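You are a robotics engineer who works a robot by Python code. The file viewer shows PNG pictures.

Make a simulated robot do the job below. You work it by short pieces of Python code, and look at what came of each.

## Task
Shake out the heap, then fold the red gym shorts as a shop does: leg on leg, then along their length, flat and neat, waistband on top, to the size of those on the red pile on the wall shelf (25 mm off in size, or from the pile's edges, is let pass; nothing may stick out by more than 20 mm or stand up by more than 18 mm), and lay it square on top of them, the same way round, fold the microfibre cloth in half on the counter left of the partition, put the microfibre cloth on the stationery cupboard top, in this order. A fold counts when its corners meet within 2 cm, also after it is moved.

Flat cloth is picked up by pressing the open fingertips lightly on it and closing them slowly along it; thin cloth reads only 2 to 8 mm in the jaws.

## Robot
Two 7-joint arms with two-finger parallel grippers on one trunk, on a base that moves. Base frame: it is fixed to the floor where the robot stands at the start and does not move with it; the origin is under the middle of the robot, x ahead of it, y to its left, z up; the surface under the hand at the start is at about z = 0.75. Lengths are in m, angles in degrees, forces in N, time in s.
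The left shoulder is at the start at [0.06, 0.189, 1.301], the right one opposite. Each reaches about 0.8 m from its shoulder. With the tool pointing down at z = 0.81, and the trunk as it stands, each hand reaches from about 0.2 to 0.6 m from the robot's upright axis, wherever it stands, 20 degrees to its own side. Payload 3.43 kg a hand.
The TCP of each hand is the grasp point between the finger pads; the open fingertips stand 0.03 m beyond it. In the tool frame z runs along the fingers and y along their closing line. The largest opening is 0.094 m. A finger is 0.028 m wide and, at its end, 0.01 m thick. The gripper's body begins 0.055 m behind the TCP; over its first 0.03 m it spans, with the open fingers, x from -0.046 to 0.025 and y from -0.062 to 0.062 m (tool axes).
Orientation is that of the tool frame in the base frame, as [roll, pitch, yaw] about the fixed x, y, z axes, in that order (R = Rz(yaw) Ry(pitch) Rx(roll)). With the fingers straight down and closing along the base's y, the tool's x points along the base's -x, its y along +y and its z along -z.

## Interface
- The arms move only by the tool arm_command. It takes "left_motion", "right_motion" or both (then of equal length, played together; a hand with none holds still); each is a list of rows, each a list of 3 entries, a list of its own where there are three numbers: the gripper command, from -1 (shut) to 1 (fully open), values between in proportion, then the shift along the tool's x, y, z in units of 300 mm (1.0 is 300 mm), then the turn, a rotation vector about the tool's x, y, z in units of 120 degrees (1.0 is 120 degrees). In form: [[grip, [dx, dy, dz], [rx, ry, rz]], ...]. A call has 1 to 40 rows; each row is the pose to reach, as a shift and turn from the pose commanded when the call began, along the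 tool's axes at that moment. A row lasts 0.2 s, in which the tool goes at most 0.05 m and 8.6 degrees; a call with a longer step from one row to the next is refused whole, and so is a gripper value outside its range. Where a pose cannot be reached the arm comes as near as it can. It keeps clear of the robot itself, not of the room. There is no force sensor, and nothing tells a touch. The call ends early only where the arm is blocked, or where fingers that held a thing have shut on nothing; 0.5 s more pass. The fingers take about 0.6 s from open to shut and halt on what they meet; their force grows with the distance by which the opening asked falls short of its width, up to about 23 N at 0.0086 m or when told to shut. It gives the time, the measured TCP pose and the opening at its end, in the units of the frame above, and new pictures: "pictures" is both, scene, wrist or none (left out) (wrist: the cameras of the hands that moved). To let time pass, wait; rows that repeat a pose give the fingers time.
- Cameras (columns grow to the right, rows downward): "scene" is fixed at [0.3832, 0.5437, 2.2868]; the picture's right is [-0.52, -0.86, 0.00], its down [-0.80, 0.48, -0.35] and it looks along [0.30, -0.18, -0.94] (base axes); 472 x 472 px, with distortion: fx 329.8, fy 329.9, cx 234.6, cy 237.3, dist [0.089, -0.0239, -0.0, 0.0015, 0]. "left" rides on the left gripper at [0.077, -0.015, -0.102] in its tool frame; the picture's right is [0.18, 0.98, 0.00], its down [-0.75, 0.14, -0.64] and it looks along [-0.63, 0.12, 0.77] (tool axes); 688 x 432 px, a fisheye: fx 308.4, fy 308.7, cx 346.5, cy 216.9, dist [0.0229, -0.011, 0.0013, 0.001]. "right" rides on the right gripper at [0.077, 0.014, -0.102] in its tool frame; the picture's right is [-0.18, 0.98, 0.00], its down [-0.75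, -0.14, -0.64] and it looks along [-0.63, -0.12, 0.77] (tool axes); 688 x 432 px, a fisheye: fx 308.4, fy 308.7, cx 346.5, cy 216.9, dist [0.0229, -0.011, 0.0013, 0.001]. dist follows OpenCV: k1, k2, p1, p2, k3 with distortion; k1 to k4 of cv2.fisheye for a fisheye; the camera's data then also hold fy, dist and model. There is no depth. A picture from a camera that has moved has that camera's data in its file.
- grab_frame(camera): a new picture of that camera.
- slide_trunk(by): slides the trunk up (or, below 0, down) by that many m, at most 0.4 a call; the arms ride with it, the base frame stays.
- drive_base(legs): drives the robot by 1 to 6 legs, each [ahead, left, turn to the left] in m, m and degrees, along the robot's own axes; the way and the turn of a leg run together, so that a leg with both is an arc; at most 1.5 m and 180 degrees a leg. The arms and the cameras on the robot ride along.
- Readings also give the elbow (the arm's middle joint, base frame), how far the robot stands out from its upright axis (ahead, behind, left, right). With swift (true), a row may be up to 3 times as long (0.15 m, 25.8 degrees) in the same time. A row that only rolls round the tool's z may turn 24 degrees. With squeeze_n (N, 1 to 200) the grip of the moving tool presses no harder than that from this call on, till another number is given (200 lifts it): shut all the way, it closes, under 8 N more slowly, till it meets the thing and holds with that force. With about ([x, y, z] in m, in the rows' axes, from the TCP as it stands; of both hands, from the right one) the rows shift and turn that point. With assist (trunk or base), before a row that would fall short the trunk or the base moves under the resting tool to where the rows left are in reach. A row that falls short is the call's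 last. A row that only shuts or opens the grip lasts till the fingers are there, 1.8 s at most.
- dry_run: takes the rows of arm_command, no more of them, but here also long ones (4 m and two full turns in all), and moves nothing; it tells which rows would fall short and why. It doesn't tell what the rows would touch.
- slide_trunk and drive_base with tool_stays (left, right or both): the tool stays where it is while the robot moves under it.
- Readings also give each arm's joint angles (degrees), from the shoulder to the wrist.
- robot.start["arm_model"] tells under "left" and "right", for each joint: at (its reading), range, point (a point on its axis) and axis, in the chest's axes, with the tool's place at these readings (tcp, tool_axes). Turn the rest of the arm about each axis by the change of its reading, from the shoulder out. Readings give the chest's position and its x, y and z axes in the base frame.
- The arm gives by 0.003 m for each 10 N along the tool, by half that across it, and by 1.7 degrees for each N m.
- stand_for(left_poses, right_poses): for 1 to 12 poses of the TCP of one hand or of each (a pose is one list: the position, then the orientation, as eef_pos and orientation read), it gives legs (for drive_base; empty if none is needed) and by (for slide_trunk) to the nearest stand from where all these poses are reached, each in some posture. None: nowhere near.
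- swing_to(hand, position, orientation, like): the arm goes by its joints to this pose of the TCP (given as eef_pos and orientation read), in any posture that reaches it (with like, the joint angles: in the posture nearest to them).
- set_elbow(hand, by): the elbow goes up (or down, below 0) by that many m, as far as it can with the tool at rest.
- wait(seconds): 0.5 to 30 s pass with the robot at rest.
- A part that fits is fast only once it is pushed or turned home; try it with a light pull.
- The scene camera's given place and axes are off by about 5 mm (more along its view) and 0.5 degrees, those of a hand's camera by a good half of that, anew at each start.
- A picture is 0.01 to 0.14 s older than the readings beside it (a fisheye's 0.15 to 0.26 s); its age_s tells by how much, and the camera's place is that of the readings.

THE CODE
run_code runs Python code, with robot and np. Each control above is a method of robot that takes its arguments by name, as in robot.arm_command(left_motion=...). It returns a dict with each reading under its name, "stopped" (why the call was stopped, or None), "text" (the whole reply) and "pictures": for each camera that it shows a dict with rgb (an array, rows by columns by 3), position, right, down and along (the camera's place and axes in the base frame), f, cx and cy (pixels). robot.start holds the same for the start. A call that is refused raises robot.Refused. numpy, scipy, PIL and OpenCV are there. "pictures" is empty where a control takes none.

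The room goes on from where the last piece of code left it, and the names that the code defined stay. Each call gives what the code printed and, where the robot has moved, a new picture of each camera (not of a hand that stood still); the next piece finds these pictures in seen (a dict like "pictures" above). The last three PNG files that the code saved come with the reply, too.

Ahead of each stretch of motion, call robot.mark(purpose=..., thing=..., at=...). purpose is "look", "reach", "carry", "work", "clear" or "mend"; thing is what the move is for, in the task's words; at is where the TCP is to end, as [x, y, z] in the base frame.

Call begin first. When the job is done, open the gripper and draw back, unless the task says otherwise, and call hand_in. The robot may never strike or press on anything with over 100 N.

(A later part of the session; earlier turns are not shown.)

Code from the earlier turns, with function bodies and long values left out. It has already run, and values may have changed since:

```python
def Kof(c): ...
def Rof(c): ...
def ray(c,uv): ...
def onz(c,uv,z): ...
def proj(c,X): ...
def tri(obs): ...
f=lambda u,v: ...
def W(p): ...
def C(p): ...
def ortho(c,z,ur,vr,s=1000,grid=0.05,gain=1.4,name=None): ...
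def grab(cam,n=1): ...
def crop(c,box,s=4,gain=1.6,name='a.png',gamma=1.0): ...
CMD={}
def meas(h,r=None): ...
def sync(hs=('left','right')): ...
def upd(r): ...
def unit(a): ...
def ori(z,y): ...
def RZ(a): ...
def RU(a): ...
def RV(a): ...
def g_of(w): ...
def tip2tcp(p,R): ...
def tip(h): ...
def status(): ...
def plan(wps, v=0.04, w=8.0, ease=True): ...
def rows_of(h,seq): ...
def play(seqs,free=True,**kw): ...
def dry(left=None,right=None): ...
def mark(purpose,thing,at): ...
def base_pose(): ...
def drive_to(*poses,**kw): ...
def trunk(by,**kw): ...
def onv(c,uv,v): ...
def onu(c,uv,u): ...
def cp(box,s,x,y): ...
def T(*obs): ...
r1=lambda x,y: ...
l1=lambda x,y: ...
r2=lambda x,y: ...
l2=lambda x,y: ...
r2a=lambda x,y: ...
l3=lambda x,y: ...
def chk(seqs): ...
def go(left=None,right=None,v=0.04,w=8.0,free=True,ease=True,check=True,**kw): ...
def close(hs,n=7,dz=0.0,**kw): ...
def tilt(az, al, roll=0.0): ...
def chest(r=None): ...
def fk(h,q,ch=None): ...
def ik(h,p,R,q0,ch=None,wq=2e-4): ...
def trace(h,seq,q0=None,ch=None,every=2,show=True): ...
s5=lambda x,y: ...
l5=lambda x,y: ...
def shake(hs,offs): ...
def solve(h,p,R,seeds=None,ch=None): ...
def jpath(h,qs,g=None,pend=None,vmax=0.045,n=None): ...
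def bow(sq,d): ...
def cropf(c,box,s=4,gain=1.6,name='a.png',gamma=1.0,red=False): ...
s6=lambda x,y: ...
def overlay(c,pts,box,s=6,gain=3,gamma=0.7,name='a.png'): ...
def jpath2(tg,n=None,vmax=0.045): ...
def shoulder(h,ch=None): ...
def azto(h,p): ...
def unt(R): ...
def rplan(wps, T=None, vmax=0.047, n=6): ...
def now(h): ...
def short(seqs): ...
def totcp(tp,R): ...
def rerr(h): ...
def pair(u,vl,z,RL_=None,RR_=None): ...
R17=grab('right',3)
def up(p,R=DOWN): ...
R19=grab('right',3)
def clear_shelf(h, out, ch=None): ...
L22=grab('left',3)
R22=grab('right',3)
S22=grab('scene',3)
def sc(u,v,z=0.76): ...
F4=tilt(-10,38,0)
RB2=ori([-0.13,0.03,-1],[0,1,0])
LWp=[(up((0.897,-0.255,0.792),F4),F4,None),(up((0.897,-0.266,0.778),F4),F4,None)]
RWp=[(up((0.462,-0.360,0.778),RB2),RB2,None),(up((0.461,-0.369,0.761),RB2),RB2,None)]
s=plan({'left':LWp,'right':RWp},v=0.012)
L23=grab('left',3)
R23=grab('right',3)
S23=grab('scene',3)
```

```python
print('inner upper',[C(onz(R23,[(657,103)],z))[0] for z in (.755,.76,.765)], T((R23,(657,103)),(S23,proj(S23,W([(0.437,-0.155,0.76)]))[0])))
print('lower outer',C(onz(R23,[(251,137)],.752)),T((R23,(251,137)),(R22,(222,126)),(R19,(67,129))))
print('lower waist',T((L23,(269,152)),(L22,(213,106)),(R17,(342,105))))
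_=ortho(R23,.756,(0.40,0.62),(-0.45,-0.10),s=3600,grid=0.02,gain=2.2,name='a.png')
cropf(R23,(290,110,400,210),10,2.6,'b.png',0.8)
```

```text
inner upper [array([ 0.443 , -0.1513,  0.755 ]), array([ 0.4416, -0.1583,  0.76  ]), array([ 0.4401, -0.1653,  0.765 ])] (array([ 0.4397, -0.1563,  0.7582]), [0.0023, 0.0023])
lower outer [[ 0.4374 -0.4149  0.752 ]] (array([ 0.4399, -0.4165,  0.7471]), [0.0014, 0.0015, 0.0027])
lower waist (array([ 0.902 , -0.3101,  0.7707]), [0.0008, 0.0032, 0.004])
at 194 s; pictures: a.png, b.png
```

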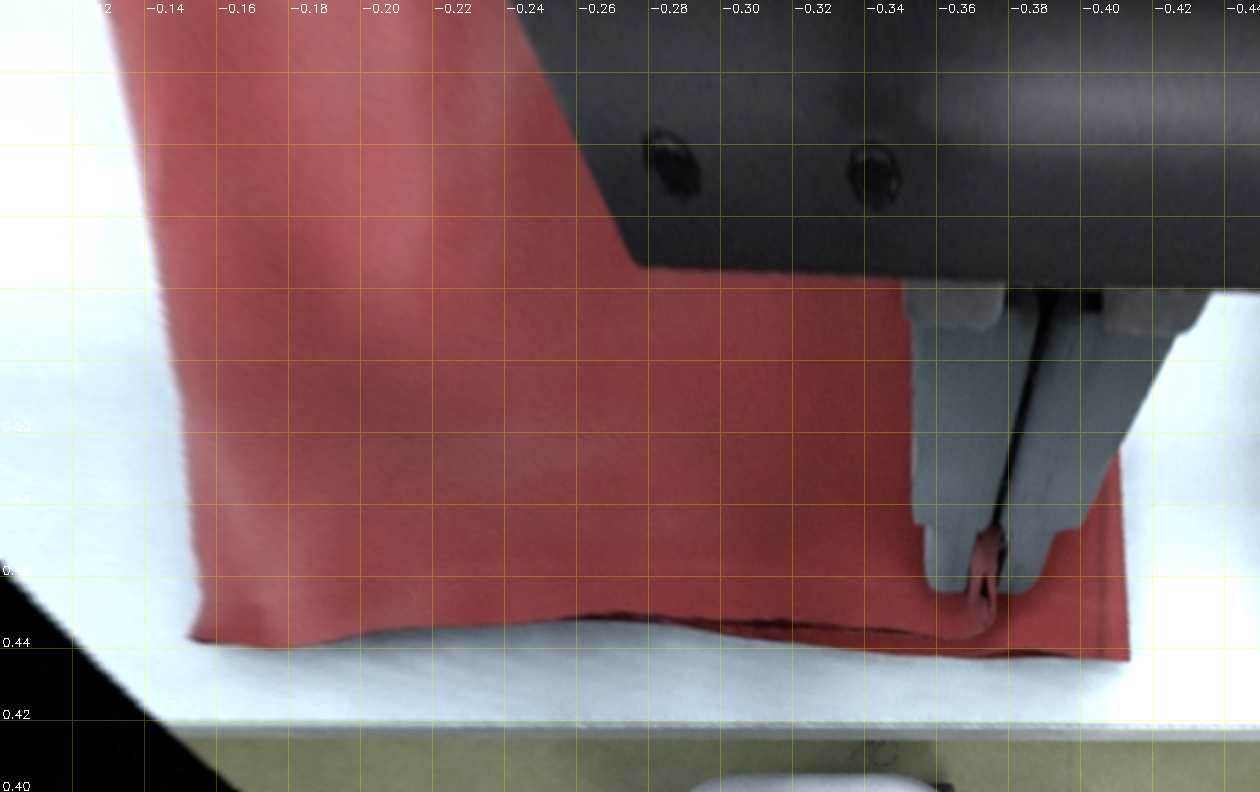

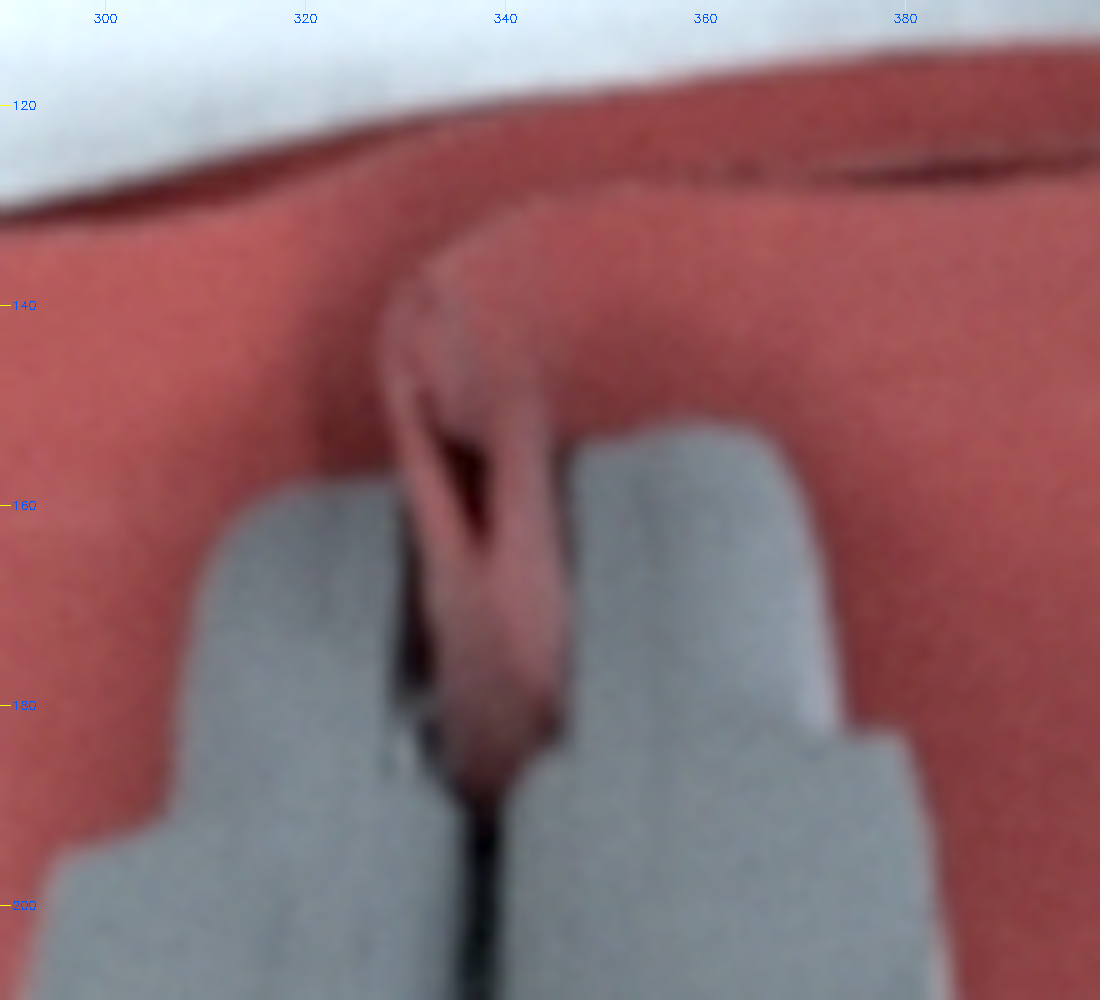

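```python
pl,Rl=CMD['left']; pr,Rr=CMD['right']
mark('clear','red gym shorts',pr+[0.01,-0.02,0.06])
def wv(p,d): return p+np.array(d,float)
seq={'right':[(wv(pr,(0.001,-0.004,0)),Rr,-1),(wv(pr,(0.002,-0.007,0)),Rr,-1),(wv(pr,(0.002,-0.012,0.001)),Rr,g_of(0.02)),(wv(pr,(0.002,-0.022,0.002)),Rr,g_of(0.04)),(wv(pr,(0.002,-0.030,0.006)),Rr,g_of(0.045)),(wv(pr,(0.003,-0.034,0.02)),Rr,g_of(0.045)),(wv(pr,(0.008,-0.025,0.045)),Rr,g_of(0.045)),(wv(pr,(0.012,-0.012,0.065)),Rr,g_of(0.045))],
     'left':[(pl,Rl,-1),(pl,Rl,-1),(wv(pl,(-0.001,-0.005,0.001)),Rl,g_of(0.025)),(wv(pl,(-0.003,-0.014,0.003)),Rl,g_of(0.05)),(wv(pl,(-0.005,-0.020,0.008)),Rl,g_of(0.06)),(wv(pl,(-0.010,-0.022,0.024)),Rl,g_of(0.06)),(wv(pl,(-0.025,-0.018,0.048)),Rl,g_of(0.06)),(wv(pl,(-0.04,-0.01,0.062)),Rl,g_of(0.06))]}
assert not short(seq)
r=play(seq); status()
L24=grab('left',3); R24=grab('right',3); S24=grab('scene',3)
cropf(L24,(60,0,600,280),2,3.0,'a.png',0.8); cropf(R24,(100,0,680,280),2,2.2,'c.png',0.8); _=ortho(S24,.76,(0.35,1.0),(-0.52,0.1),s=1500,gain=1.8,name='b.png')
```

```text
t 195.6 stopped None base [ 0.192  -0.2054] 0.1 chest z 1.1327
  left tcp [ 0.8391 -0.2728  0.8641] tip [ 0.8572 -0.2762  0.8404] z [ 0.6  -0.11 -0.79] y [ 0.18  0.98 -0.  ] w 0.0597 err [0. 0. 0.] 
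      q [-26.8, 55.0, 43.9, 28.8, -33.3, 18.3, 45.2] elb [ 0.503 -0.144  1.165]
  right tcp [ 0.4759 -0.3819  0.8547] tip [ 0.4721 -0.3811  0.8249] z [-0.13  0.02 -0.99] y [0.   1.   0.02] w 0.0452 err [0. 0. 0.] 
      q [-2.0, 13.6, 50.2, 112.5, 8.5, 11.0, -6.3] elb [ 0.447 -0.388  1.327]
at 196 s; pictures: scene, right, left, a.png, c.png, b.png
```

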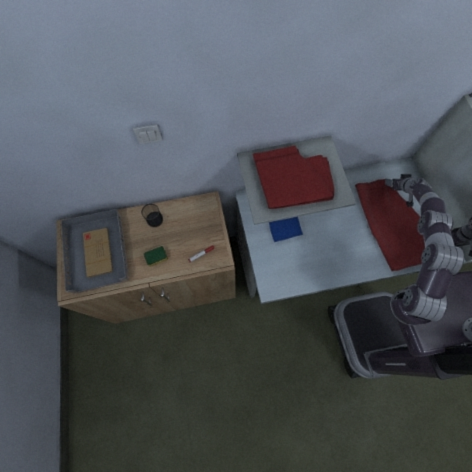

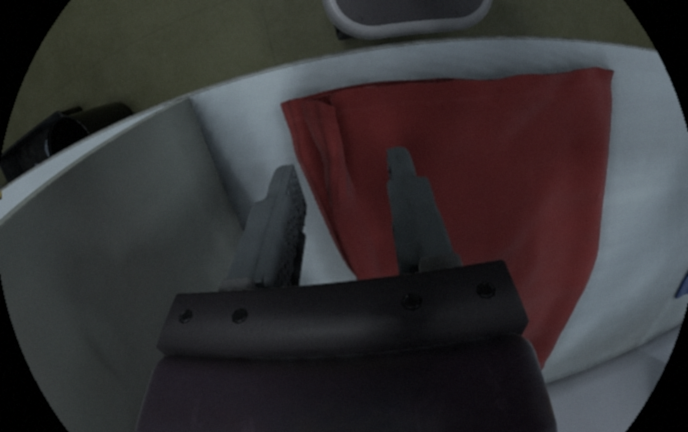

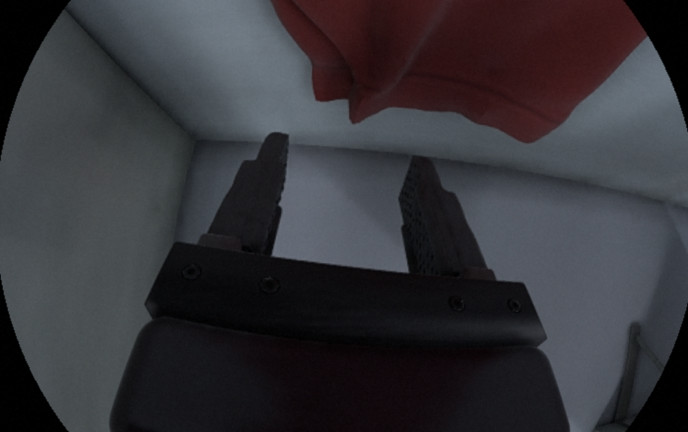

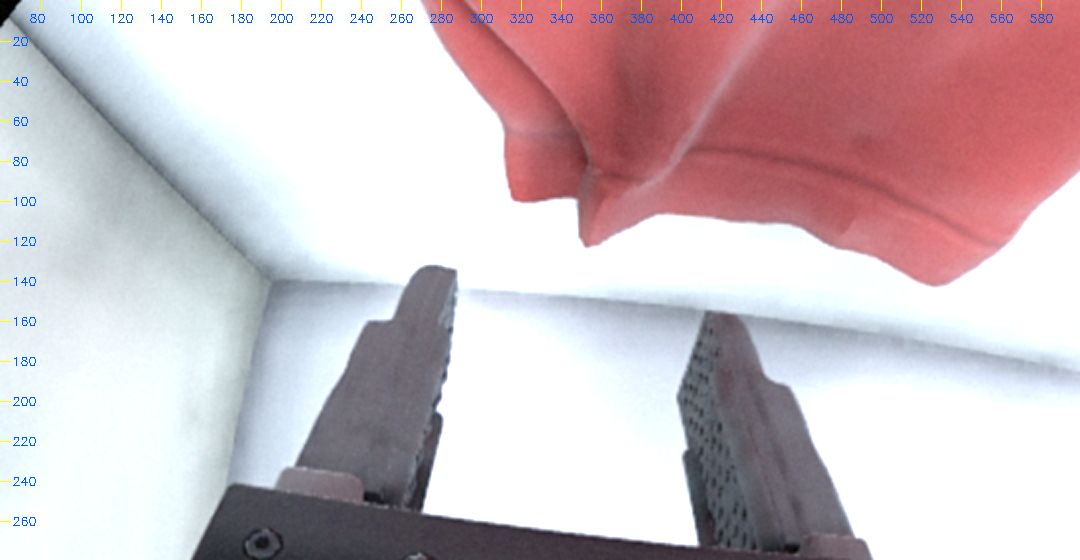

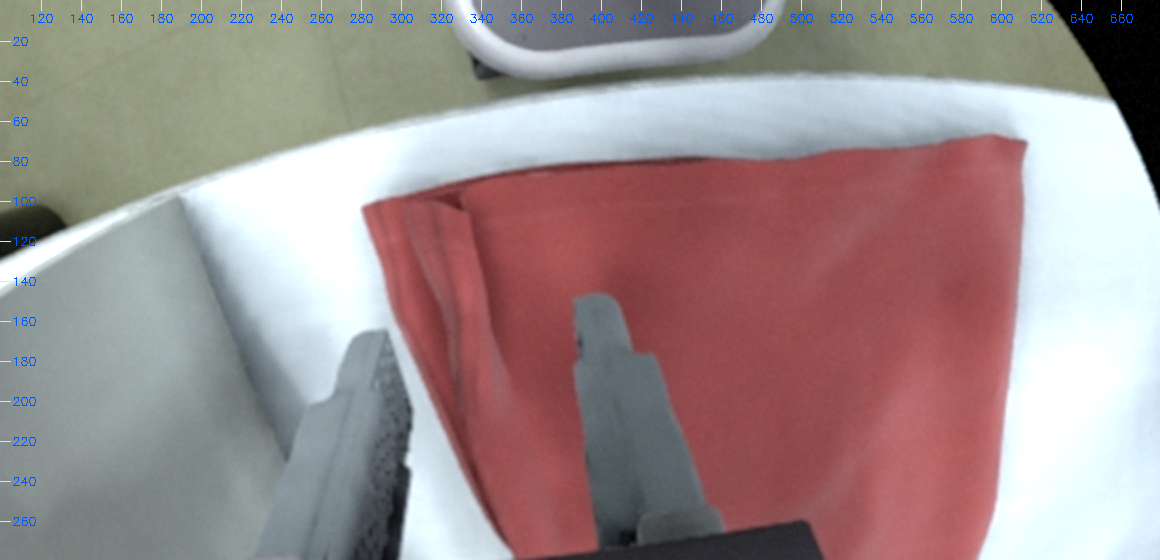

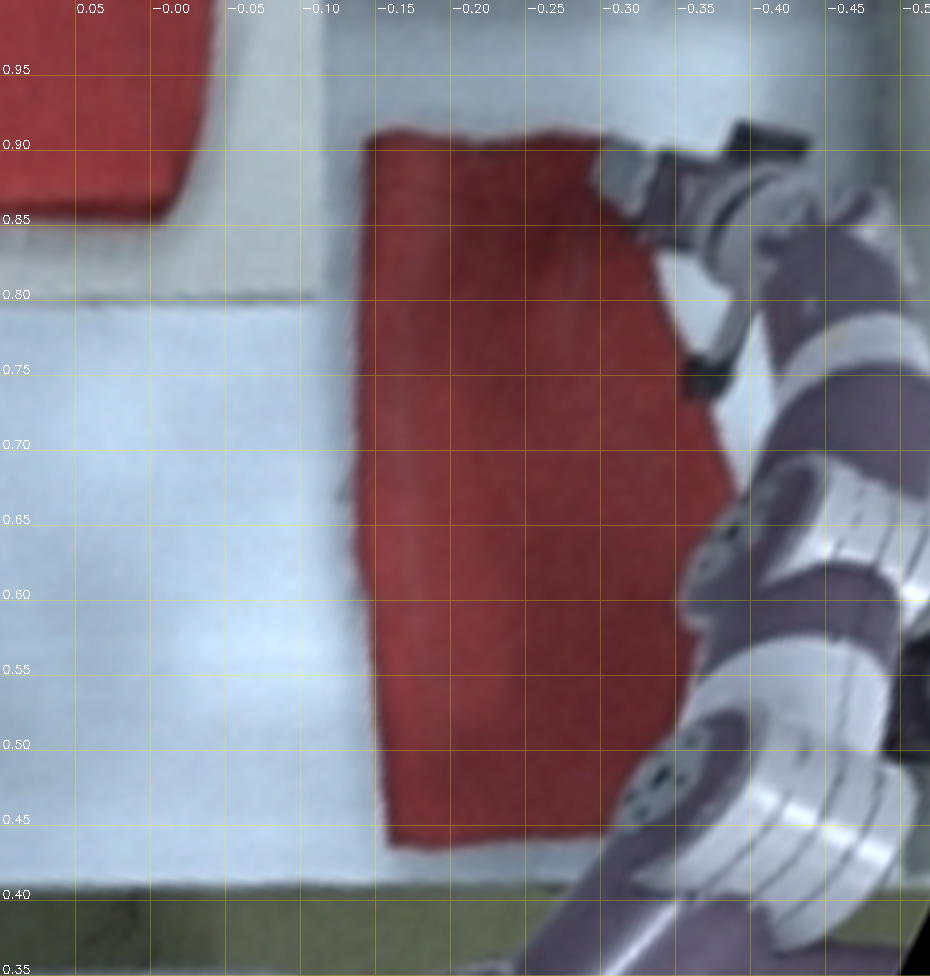

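```python
L24=grab('left',5); R24=grab('right',5)
cropf(L24,(280,10,460,150),7,3.0,'a.png',0.8); cropf(R24,(265,75,395,235),7,2.6,'b.png',0.8)
_=ortho(R24,.756,(0.40,0.62),(-0.45,-0.10),s=3600,grid=0.02,gain=2.2,name='c.png')
for z in (0.77,0.78,0.79,0.80): print(z,C(onz(L24,[(353,122),(316,99),(357,88)],z)).round(3).tolist())
```

```text
0.77 [[0.933, -0.282, 0.77], [0.903, -0.309, 0.77], [0.886, -0.279, 0.77]]
0.78 [[0.916, -0.281, 0.78], [0.888, -0.305, 0.78], [0.873, -0.278, 0.78]]
0.79 [[0.898, -0.28, 0.79], [0.873, -0.302, 0.79], [0.859, -0.277, 0.79]]
0.8 [[0.881, -0.278, 0.8], [0.859, -0.299, 0.8], [0.846, -0.276, 0.8]]
at 196 s; pictures: a.png, b.png, c.png
```

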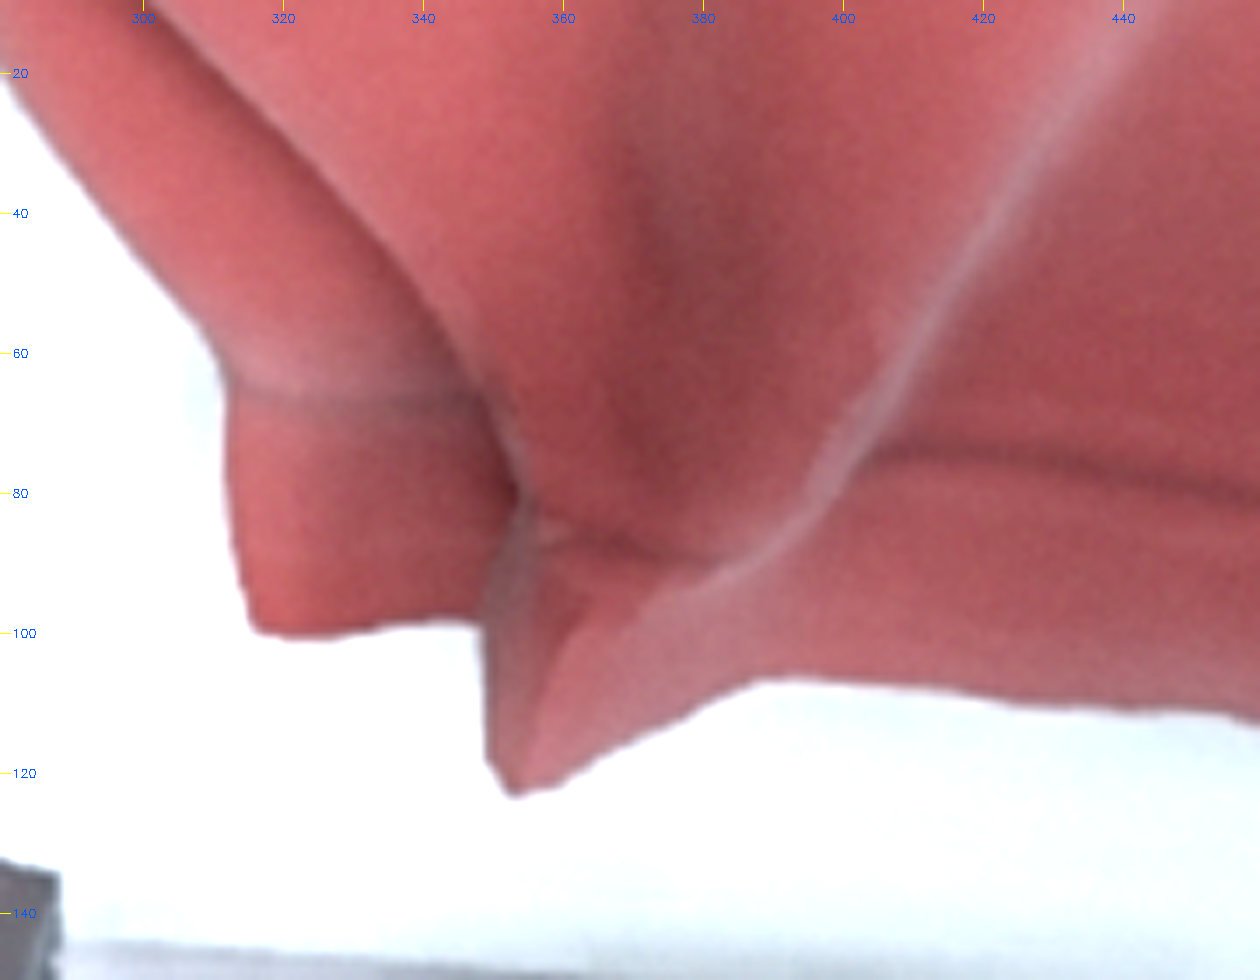

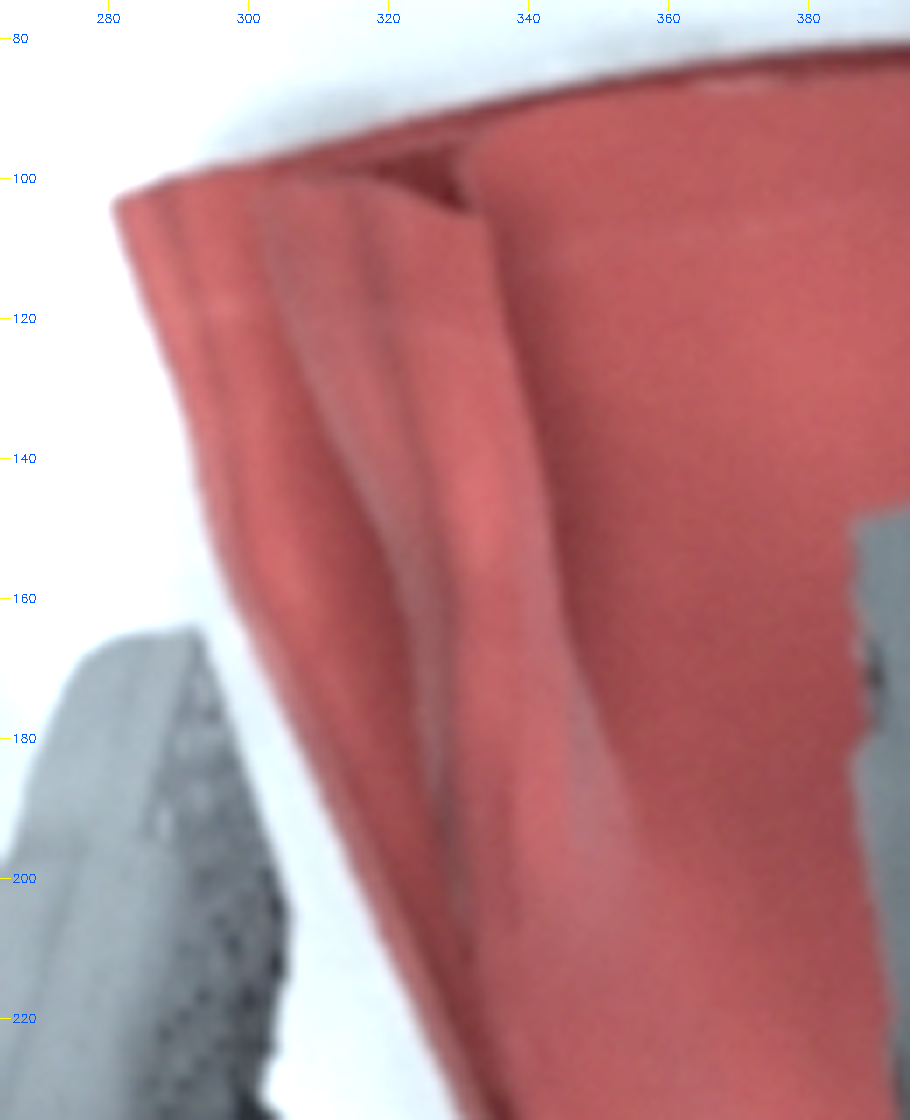

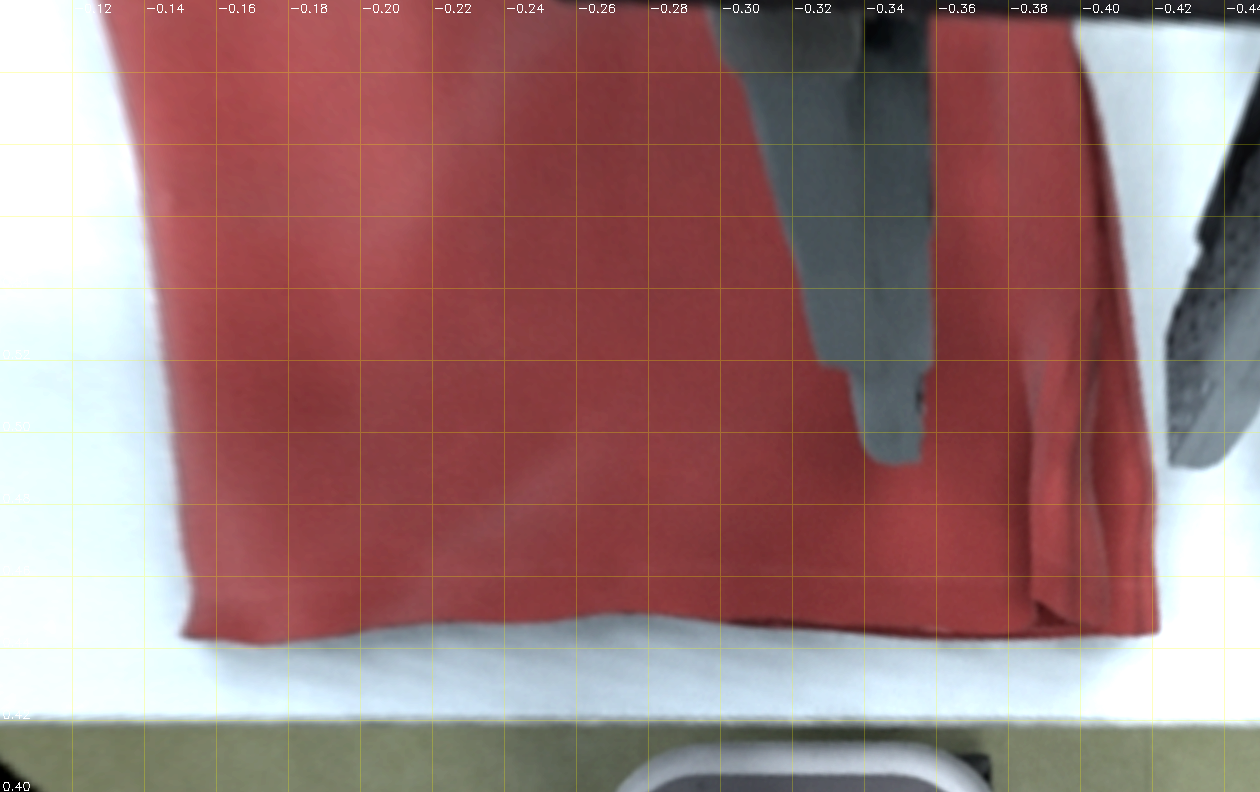

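```python
RI=ori([-0.05,-0.02,-1],[0,1,0]); F5=tilt(-6,36,0)
hR=np.array([0.459,-0.366,0.7545]); hL=np.array([0.895,-0.228,0.777])
s=plan({'left':[(up(hL+[-0.008,0,0.025],F5),F5,-1),(up(hL,F5),F5,-1)],'right':[(up(hR+[0.003,0,0.025],RI),RI,-1),(up(hR,RI),RI,-1)]},v=[0.016,0.009])
assert not short(s)
mark('mend','red gym shorts',up(hR,RI))
r=play(s,free=False); status(); print(rerr('left'),rerr('right'))
```

```text
t 197.7 stopped None base [ 0.192  -0.2055] 0.1 chest z 1.1293
  left tcp [ 0.877  -0.2254  0.8016] tip [ 0.8946 -0.2271  0.7774] z [ 0.59 -0.06 -0.81] y [0.1  0.99 0.  ] w 0.0 err [-0.0004  0.0008  0.0003] 
      q [-21.3, 75.6, 27.3, 23.0, -26.4, 20.8, 37.4] elb [ 0.532 -0.127  1.1  ]
  right tcp [ 0.4606 -0.3653  0.7856] tip [ 0.4588 -0.3658  0.7557] z [-0.06 -0.02 -1.  ] y [ 0.    1.   -0.02] w 0.0 err [0.0001 0.0001 0.0011] 
      q [-8.8, 21.3, 61.1, 104.6, 7.4, -3.8, 1.6] elb [ 0.469 -0.361  1.264]
(array([-0.0004,  0.0008,  0.0003]), array([ 0.07, -0.11,  0.26])) (array([0.0001, 0.0001, 0.0011]), array([ 0.14,  0.44, -0.21]))
at 198 s; pictures: scene, right, left
```

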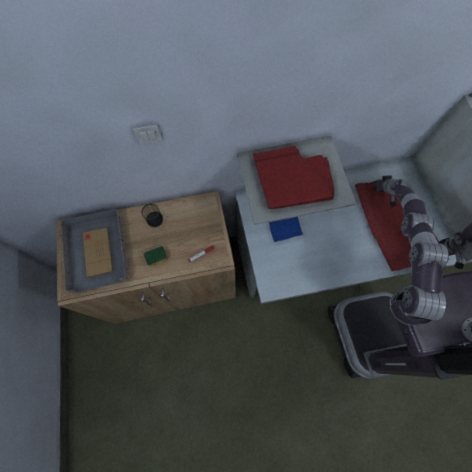

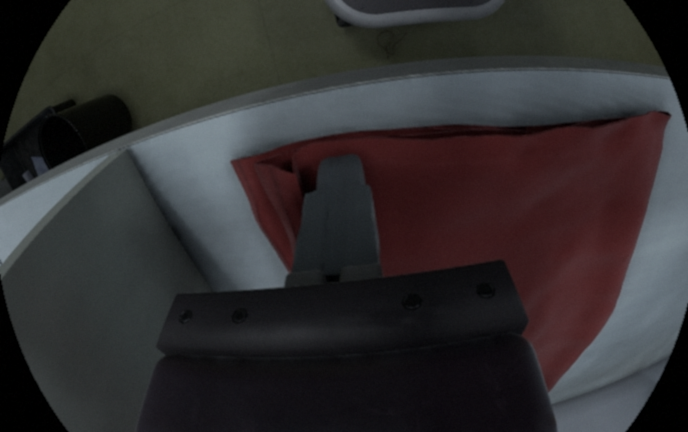

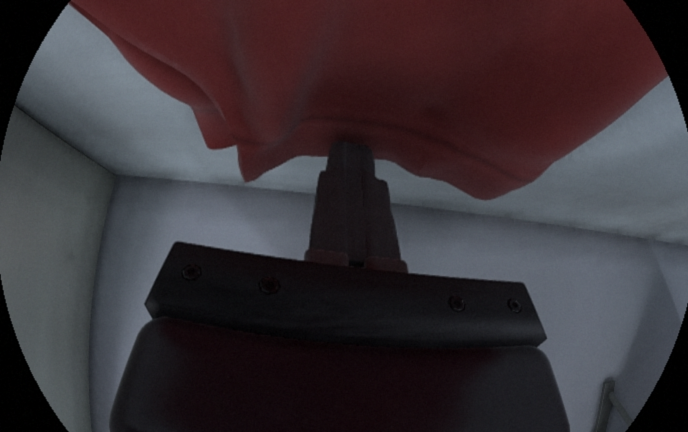

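```python
L25=grab('left',2)
print('upper',T((L24,(353,122)),(L25,(247,182))),'lower',T((L24,(316,99)),(L25,(208,148))))
r=go(left=[(CMD['left'][0]+[0,0,-0.003],None,None)],v=0.003,free=False); print(tip('left'),rerr('left'))
```

```text
upper (array([ 0.9033, -0.2796,  0.7876]), [0.0005, 0.0005]) lower (array([ 0.9067, -0.3094,  0.768 ]), [0.0005, 0.0005])
[ 0.8952 -0.2283  0.7743] (array([ 0.0002, -0.0004,  0.0002]), array([ 0.07, -0.11,  0.26]))
at 198 s; pictures: scene, left
```

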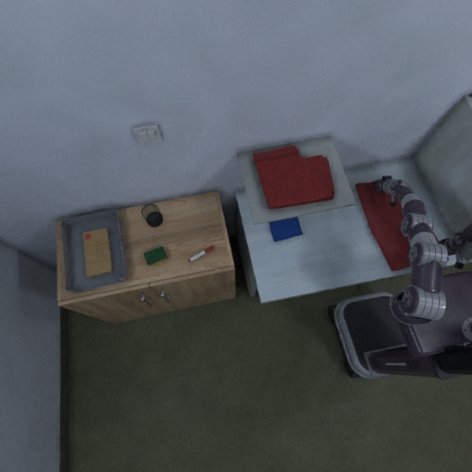

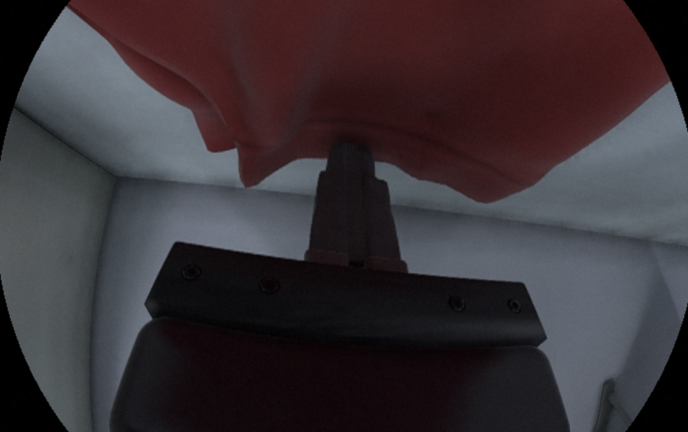

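```python
r=go(left=[(CMD['left'][0]+[0,0,-0.003],None,None)],v=0.003,free=False); print(tip('left'),rerr('left'))
if rerr('left')[0][2]<0.0006 and abs(rerr('left')[1][1])<0.35:
    r=go(left=[(CMD['left'][0]+[0,0,-0.002],None,None)],v=0.003,free=False); print(tip('left'),rerr('left'))
def spread(ws,n=7):
    seq={}
    for h,(w,sgn) in ws.items():
        p,R=CMD[h]; y=R[:,1].copy(); y[2]=0
        seq[h]=[(p+sgn*y*w/2*min(1,(i+0.7)/n),R,g_of(w*min(1,(i+1)/n))) for i in range(n+1)]
    return seq
seq=spread({'left':(0.082,-1),'right':(0.05,-1)})
assert not short(seq)
mark('mend','red gym shorts',seq['right'][-1][0])
r=play(seq,free=False); status(); print(rerr('left'),rerr('right'))
```

```text
[ 0.8949 -0.2276  0.7706] (array([-0.0001,  0.0003, -0.0005]), array([ 0.07, -0.11,  0.26]))
[ 0.8951 -0.228   0.7695] (array([ 0.0001, -0.0001,  0.0004]), array([ 0.07, -0.11,  0.26]))
t 201.6 stopped None base [ 0.192  -0.2055] 0.1 chest z 1.1294
  left tcp [ 0.873  -0.2669  0.7935] tip [ 0.8906 -0.2687  0.7693] z [ 0.59 -0.06 -0.81] y [ 0.1   0.99 -0.  ] w 0.0821 err [-0.0002  0.      0.0002] 
      q [-25.5, 84.6, 19.2, 18.0, -26.9, 26.0, 40.6] elb [ 0.526 -0.148  1.073]
  right tcp [ 0.4606 -0.3902  0.7853] tip [ 0.4589 -0.3908  0.7554] z [-0.06 -0.02 -1.  ] y [ 0.    1.   -0.02] w 0.0502 err [0.0001 0.0002 0.0008] 
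      q [-2.3, 23.9, 57.8, 107.3, 10.2, -5.7, -7.5] elb [ 0.478 -0.385  1.264]
(array([-0.0002,  0.    ,  0.0002]), array([-0.1 , -0.19,  0.24])) (array([0.0001, 0.0002, 0.0008]), array([ 0.05,  0.44, -0.2 ]))
at 202 s; pictures: scene, right, left
```

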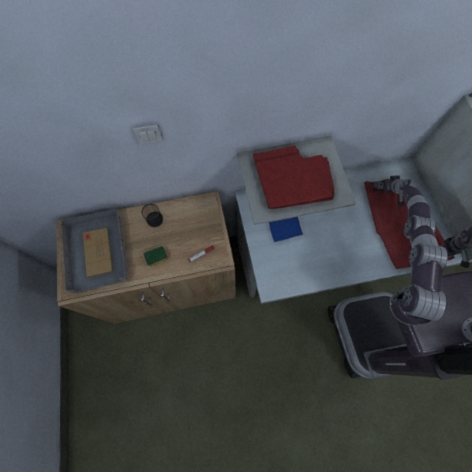

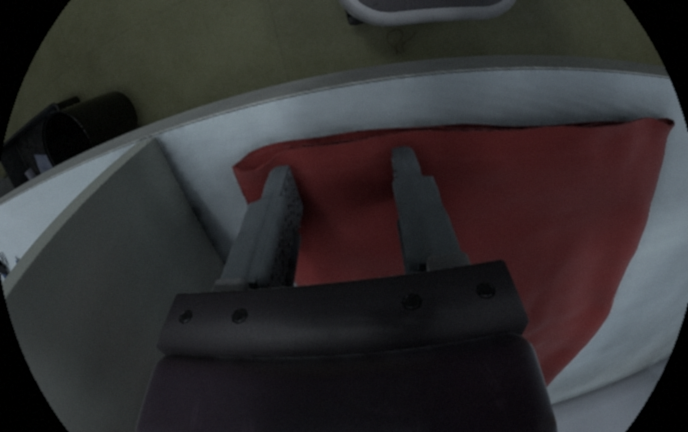

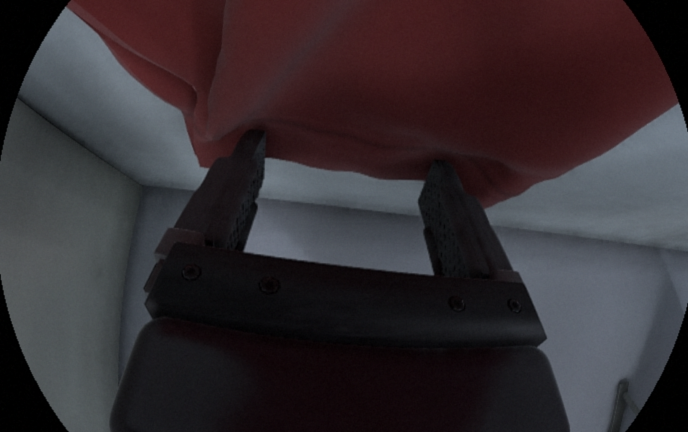

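```python
pl,Rl=CMD['left']; pr,Rr=CMD['right']
mark('clear','red gym shorts',pl+[-0.04,0.0,0.075])
r=go(left=[(pl+[-0.003,0,0.03],None,None),(pl+[-0.045,-0.01,0.075],None,None)],right=[(pr+[0.002,0,0.03],ori([-0.09,0,-1],[0,1,0]),None),(pr+[0.03,0.01,0.075],ori([-0.12,0,-1],[0,1,0]),None)],v=0.025)
status()
L26=grab('left',4); R26=grab('right',4); S26=grab('scene',3)
cropf(L26,(160,0,640,200),3,3.0,'a.png',0.8); _=ortho(R26,.754,(0.40,0.66),(-0.48,-0.12),s=3300,grid=0.02,gain=2.2,name='c.png'); _=ortho(S26,.76,(0.35,1.0),(-0.52,0.1),s=1500,gain=1.8,name='b.png')
```

```text
t 202.9 stopped None base [ 0.192  -0.2055] 0.1 chest z 1.1294
  left tcp [ 0.8282 -0.2769  0.868 ] tip [ 0.8458 -0.2788  0.8438] z [ 0.59 -0.06 -0.81] y [ 0.1   0.99 -0.  ] w 0.0821 err [0. 0. 0.] 
      q [-28.5, 53.0, 45.0, 28.7, -35.0, 23.1, 51.4] elb [ 0.498 -0.151  1.169]
  right tcp [ 0.4914 -0.3808  0.8596] tip [ 0.4877 -0.3806  0.8298] z [-0.12  0.01 -0.99] y [0.   1.   0.01] w 0.0502 err [0. 0. 0.] 
      q [-3.0, 21.8, 35.9, 118.9, 3.5, 10.2, -0.3] elb [ 0.464 -0.384  1.332]
at 203 s; pictures: scene, right, left, a.png, c.png, b.png
```

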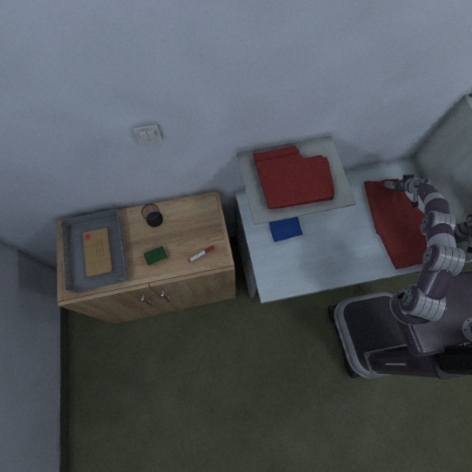

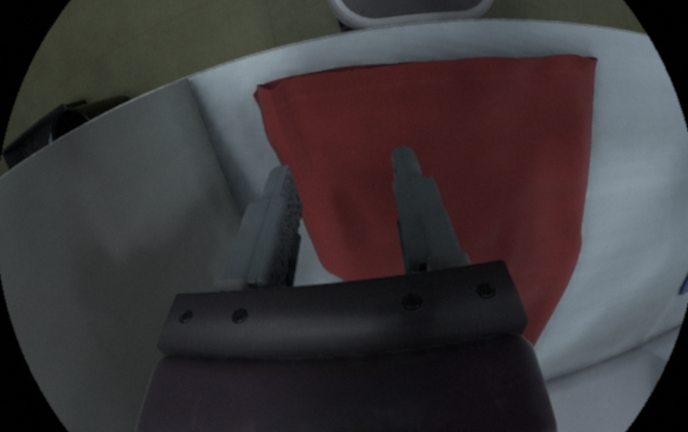

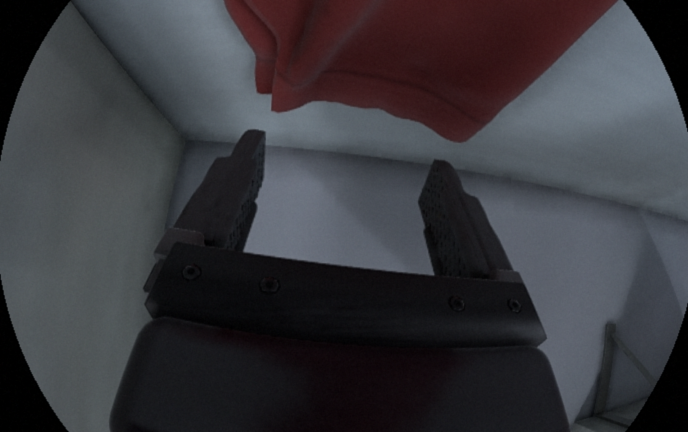

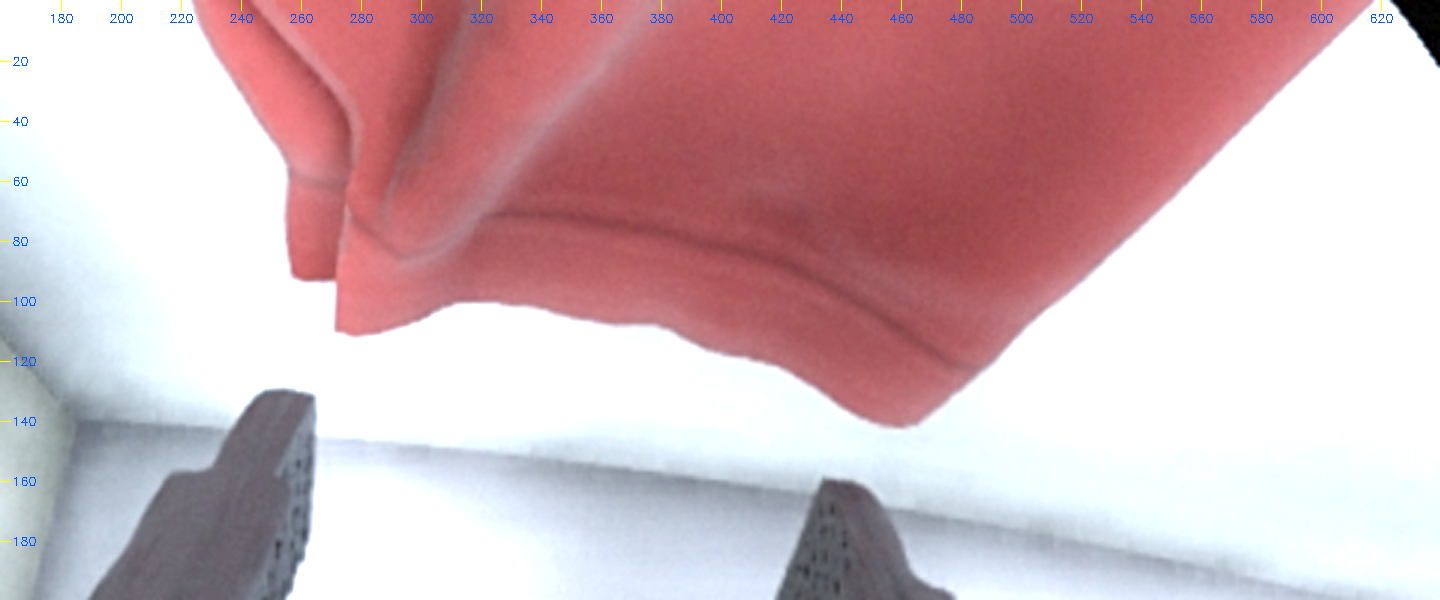

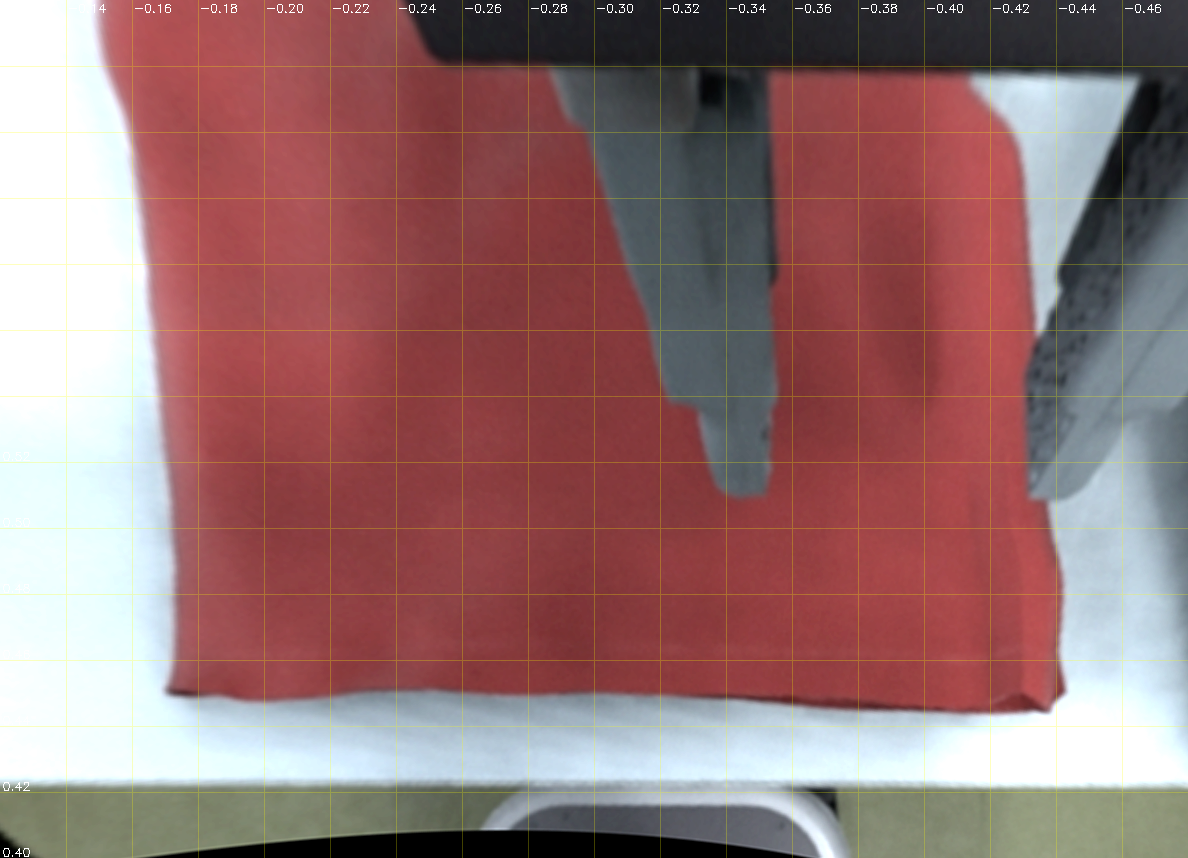

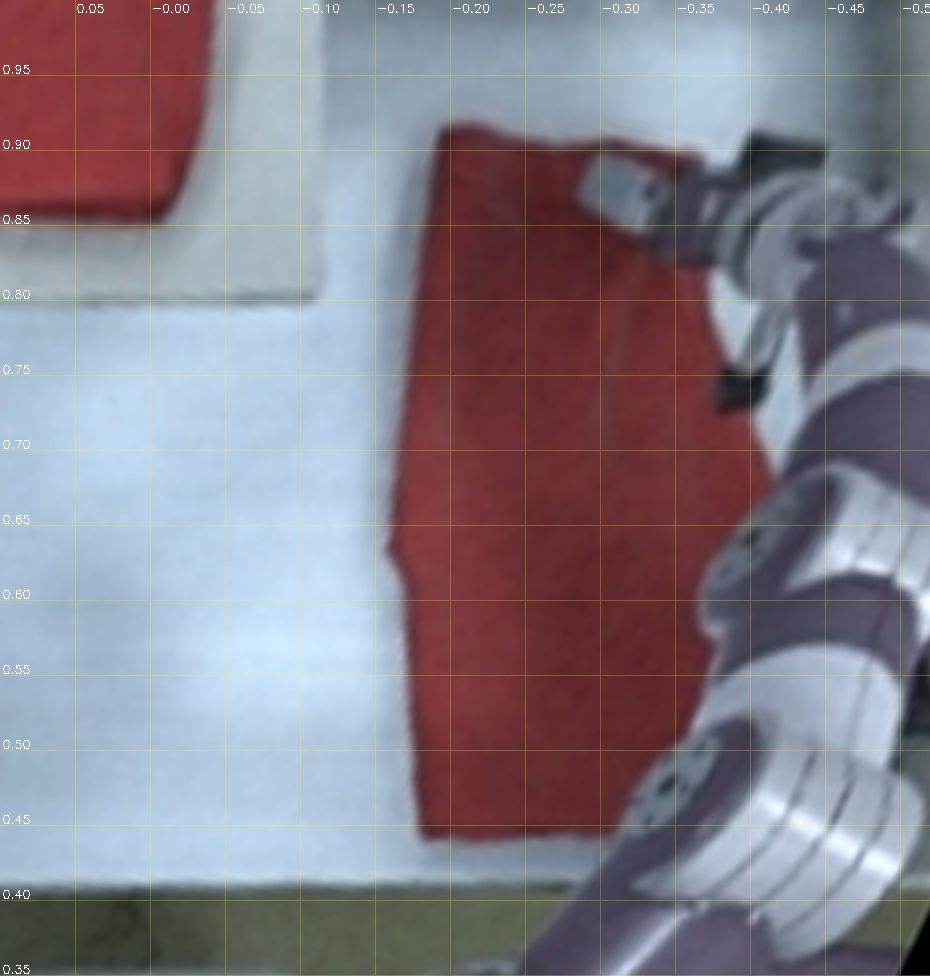

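```python
status()
```

```text
t 202.9 stopped None base [ 0.192  -0.2055] 0.1 chest z 1.1294
  left tcp [ 0.8282 -0.2769  0.868 ] tip [ 0.8458 -0.2788  0.8438] z [ 0.59 -0.06 -0.81] y [ 0.1   0.99 -0.  ] w 0.0821 err [0. 0. 0.] 
      q [-28.5, 53.0, 45.0, 28.7, -35.0, 23.1, 51.4] elb [ 0.498 -0.151  1.169]
  right tcp [ 0.4914 -0.3808  0.8596] tip [ 0.4877 -0.3806  0.8298] z [-0.12  0.01 -0.99] y [0.   1.   0.01] w 0.0502 err [0. 0. 0.] 
      q [-3.0, 21.8, 35.9, 118.9, 3.5, 10.2, -0.3] elb [ 0.464 -0.384  1.332]
at 203 s; pictures: none, as the robot has not moved
```

```python
S=grab('scene',6); L=grab('left',4); Rr=grab('right',4)
ortho(S,0.757,(0.38,1.0),(-0.5,0.5),s=1000,name='a.png')
cropf(L,(0,0,688,432),s=2,gain=1.3,name='b.png')
cropf(Rr,(0,0,688,432),s=2,gain=1.3,name='c.png')
```

```text
at 203 s; pictures: a.png, b.png, c.png
```

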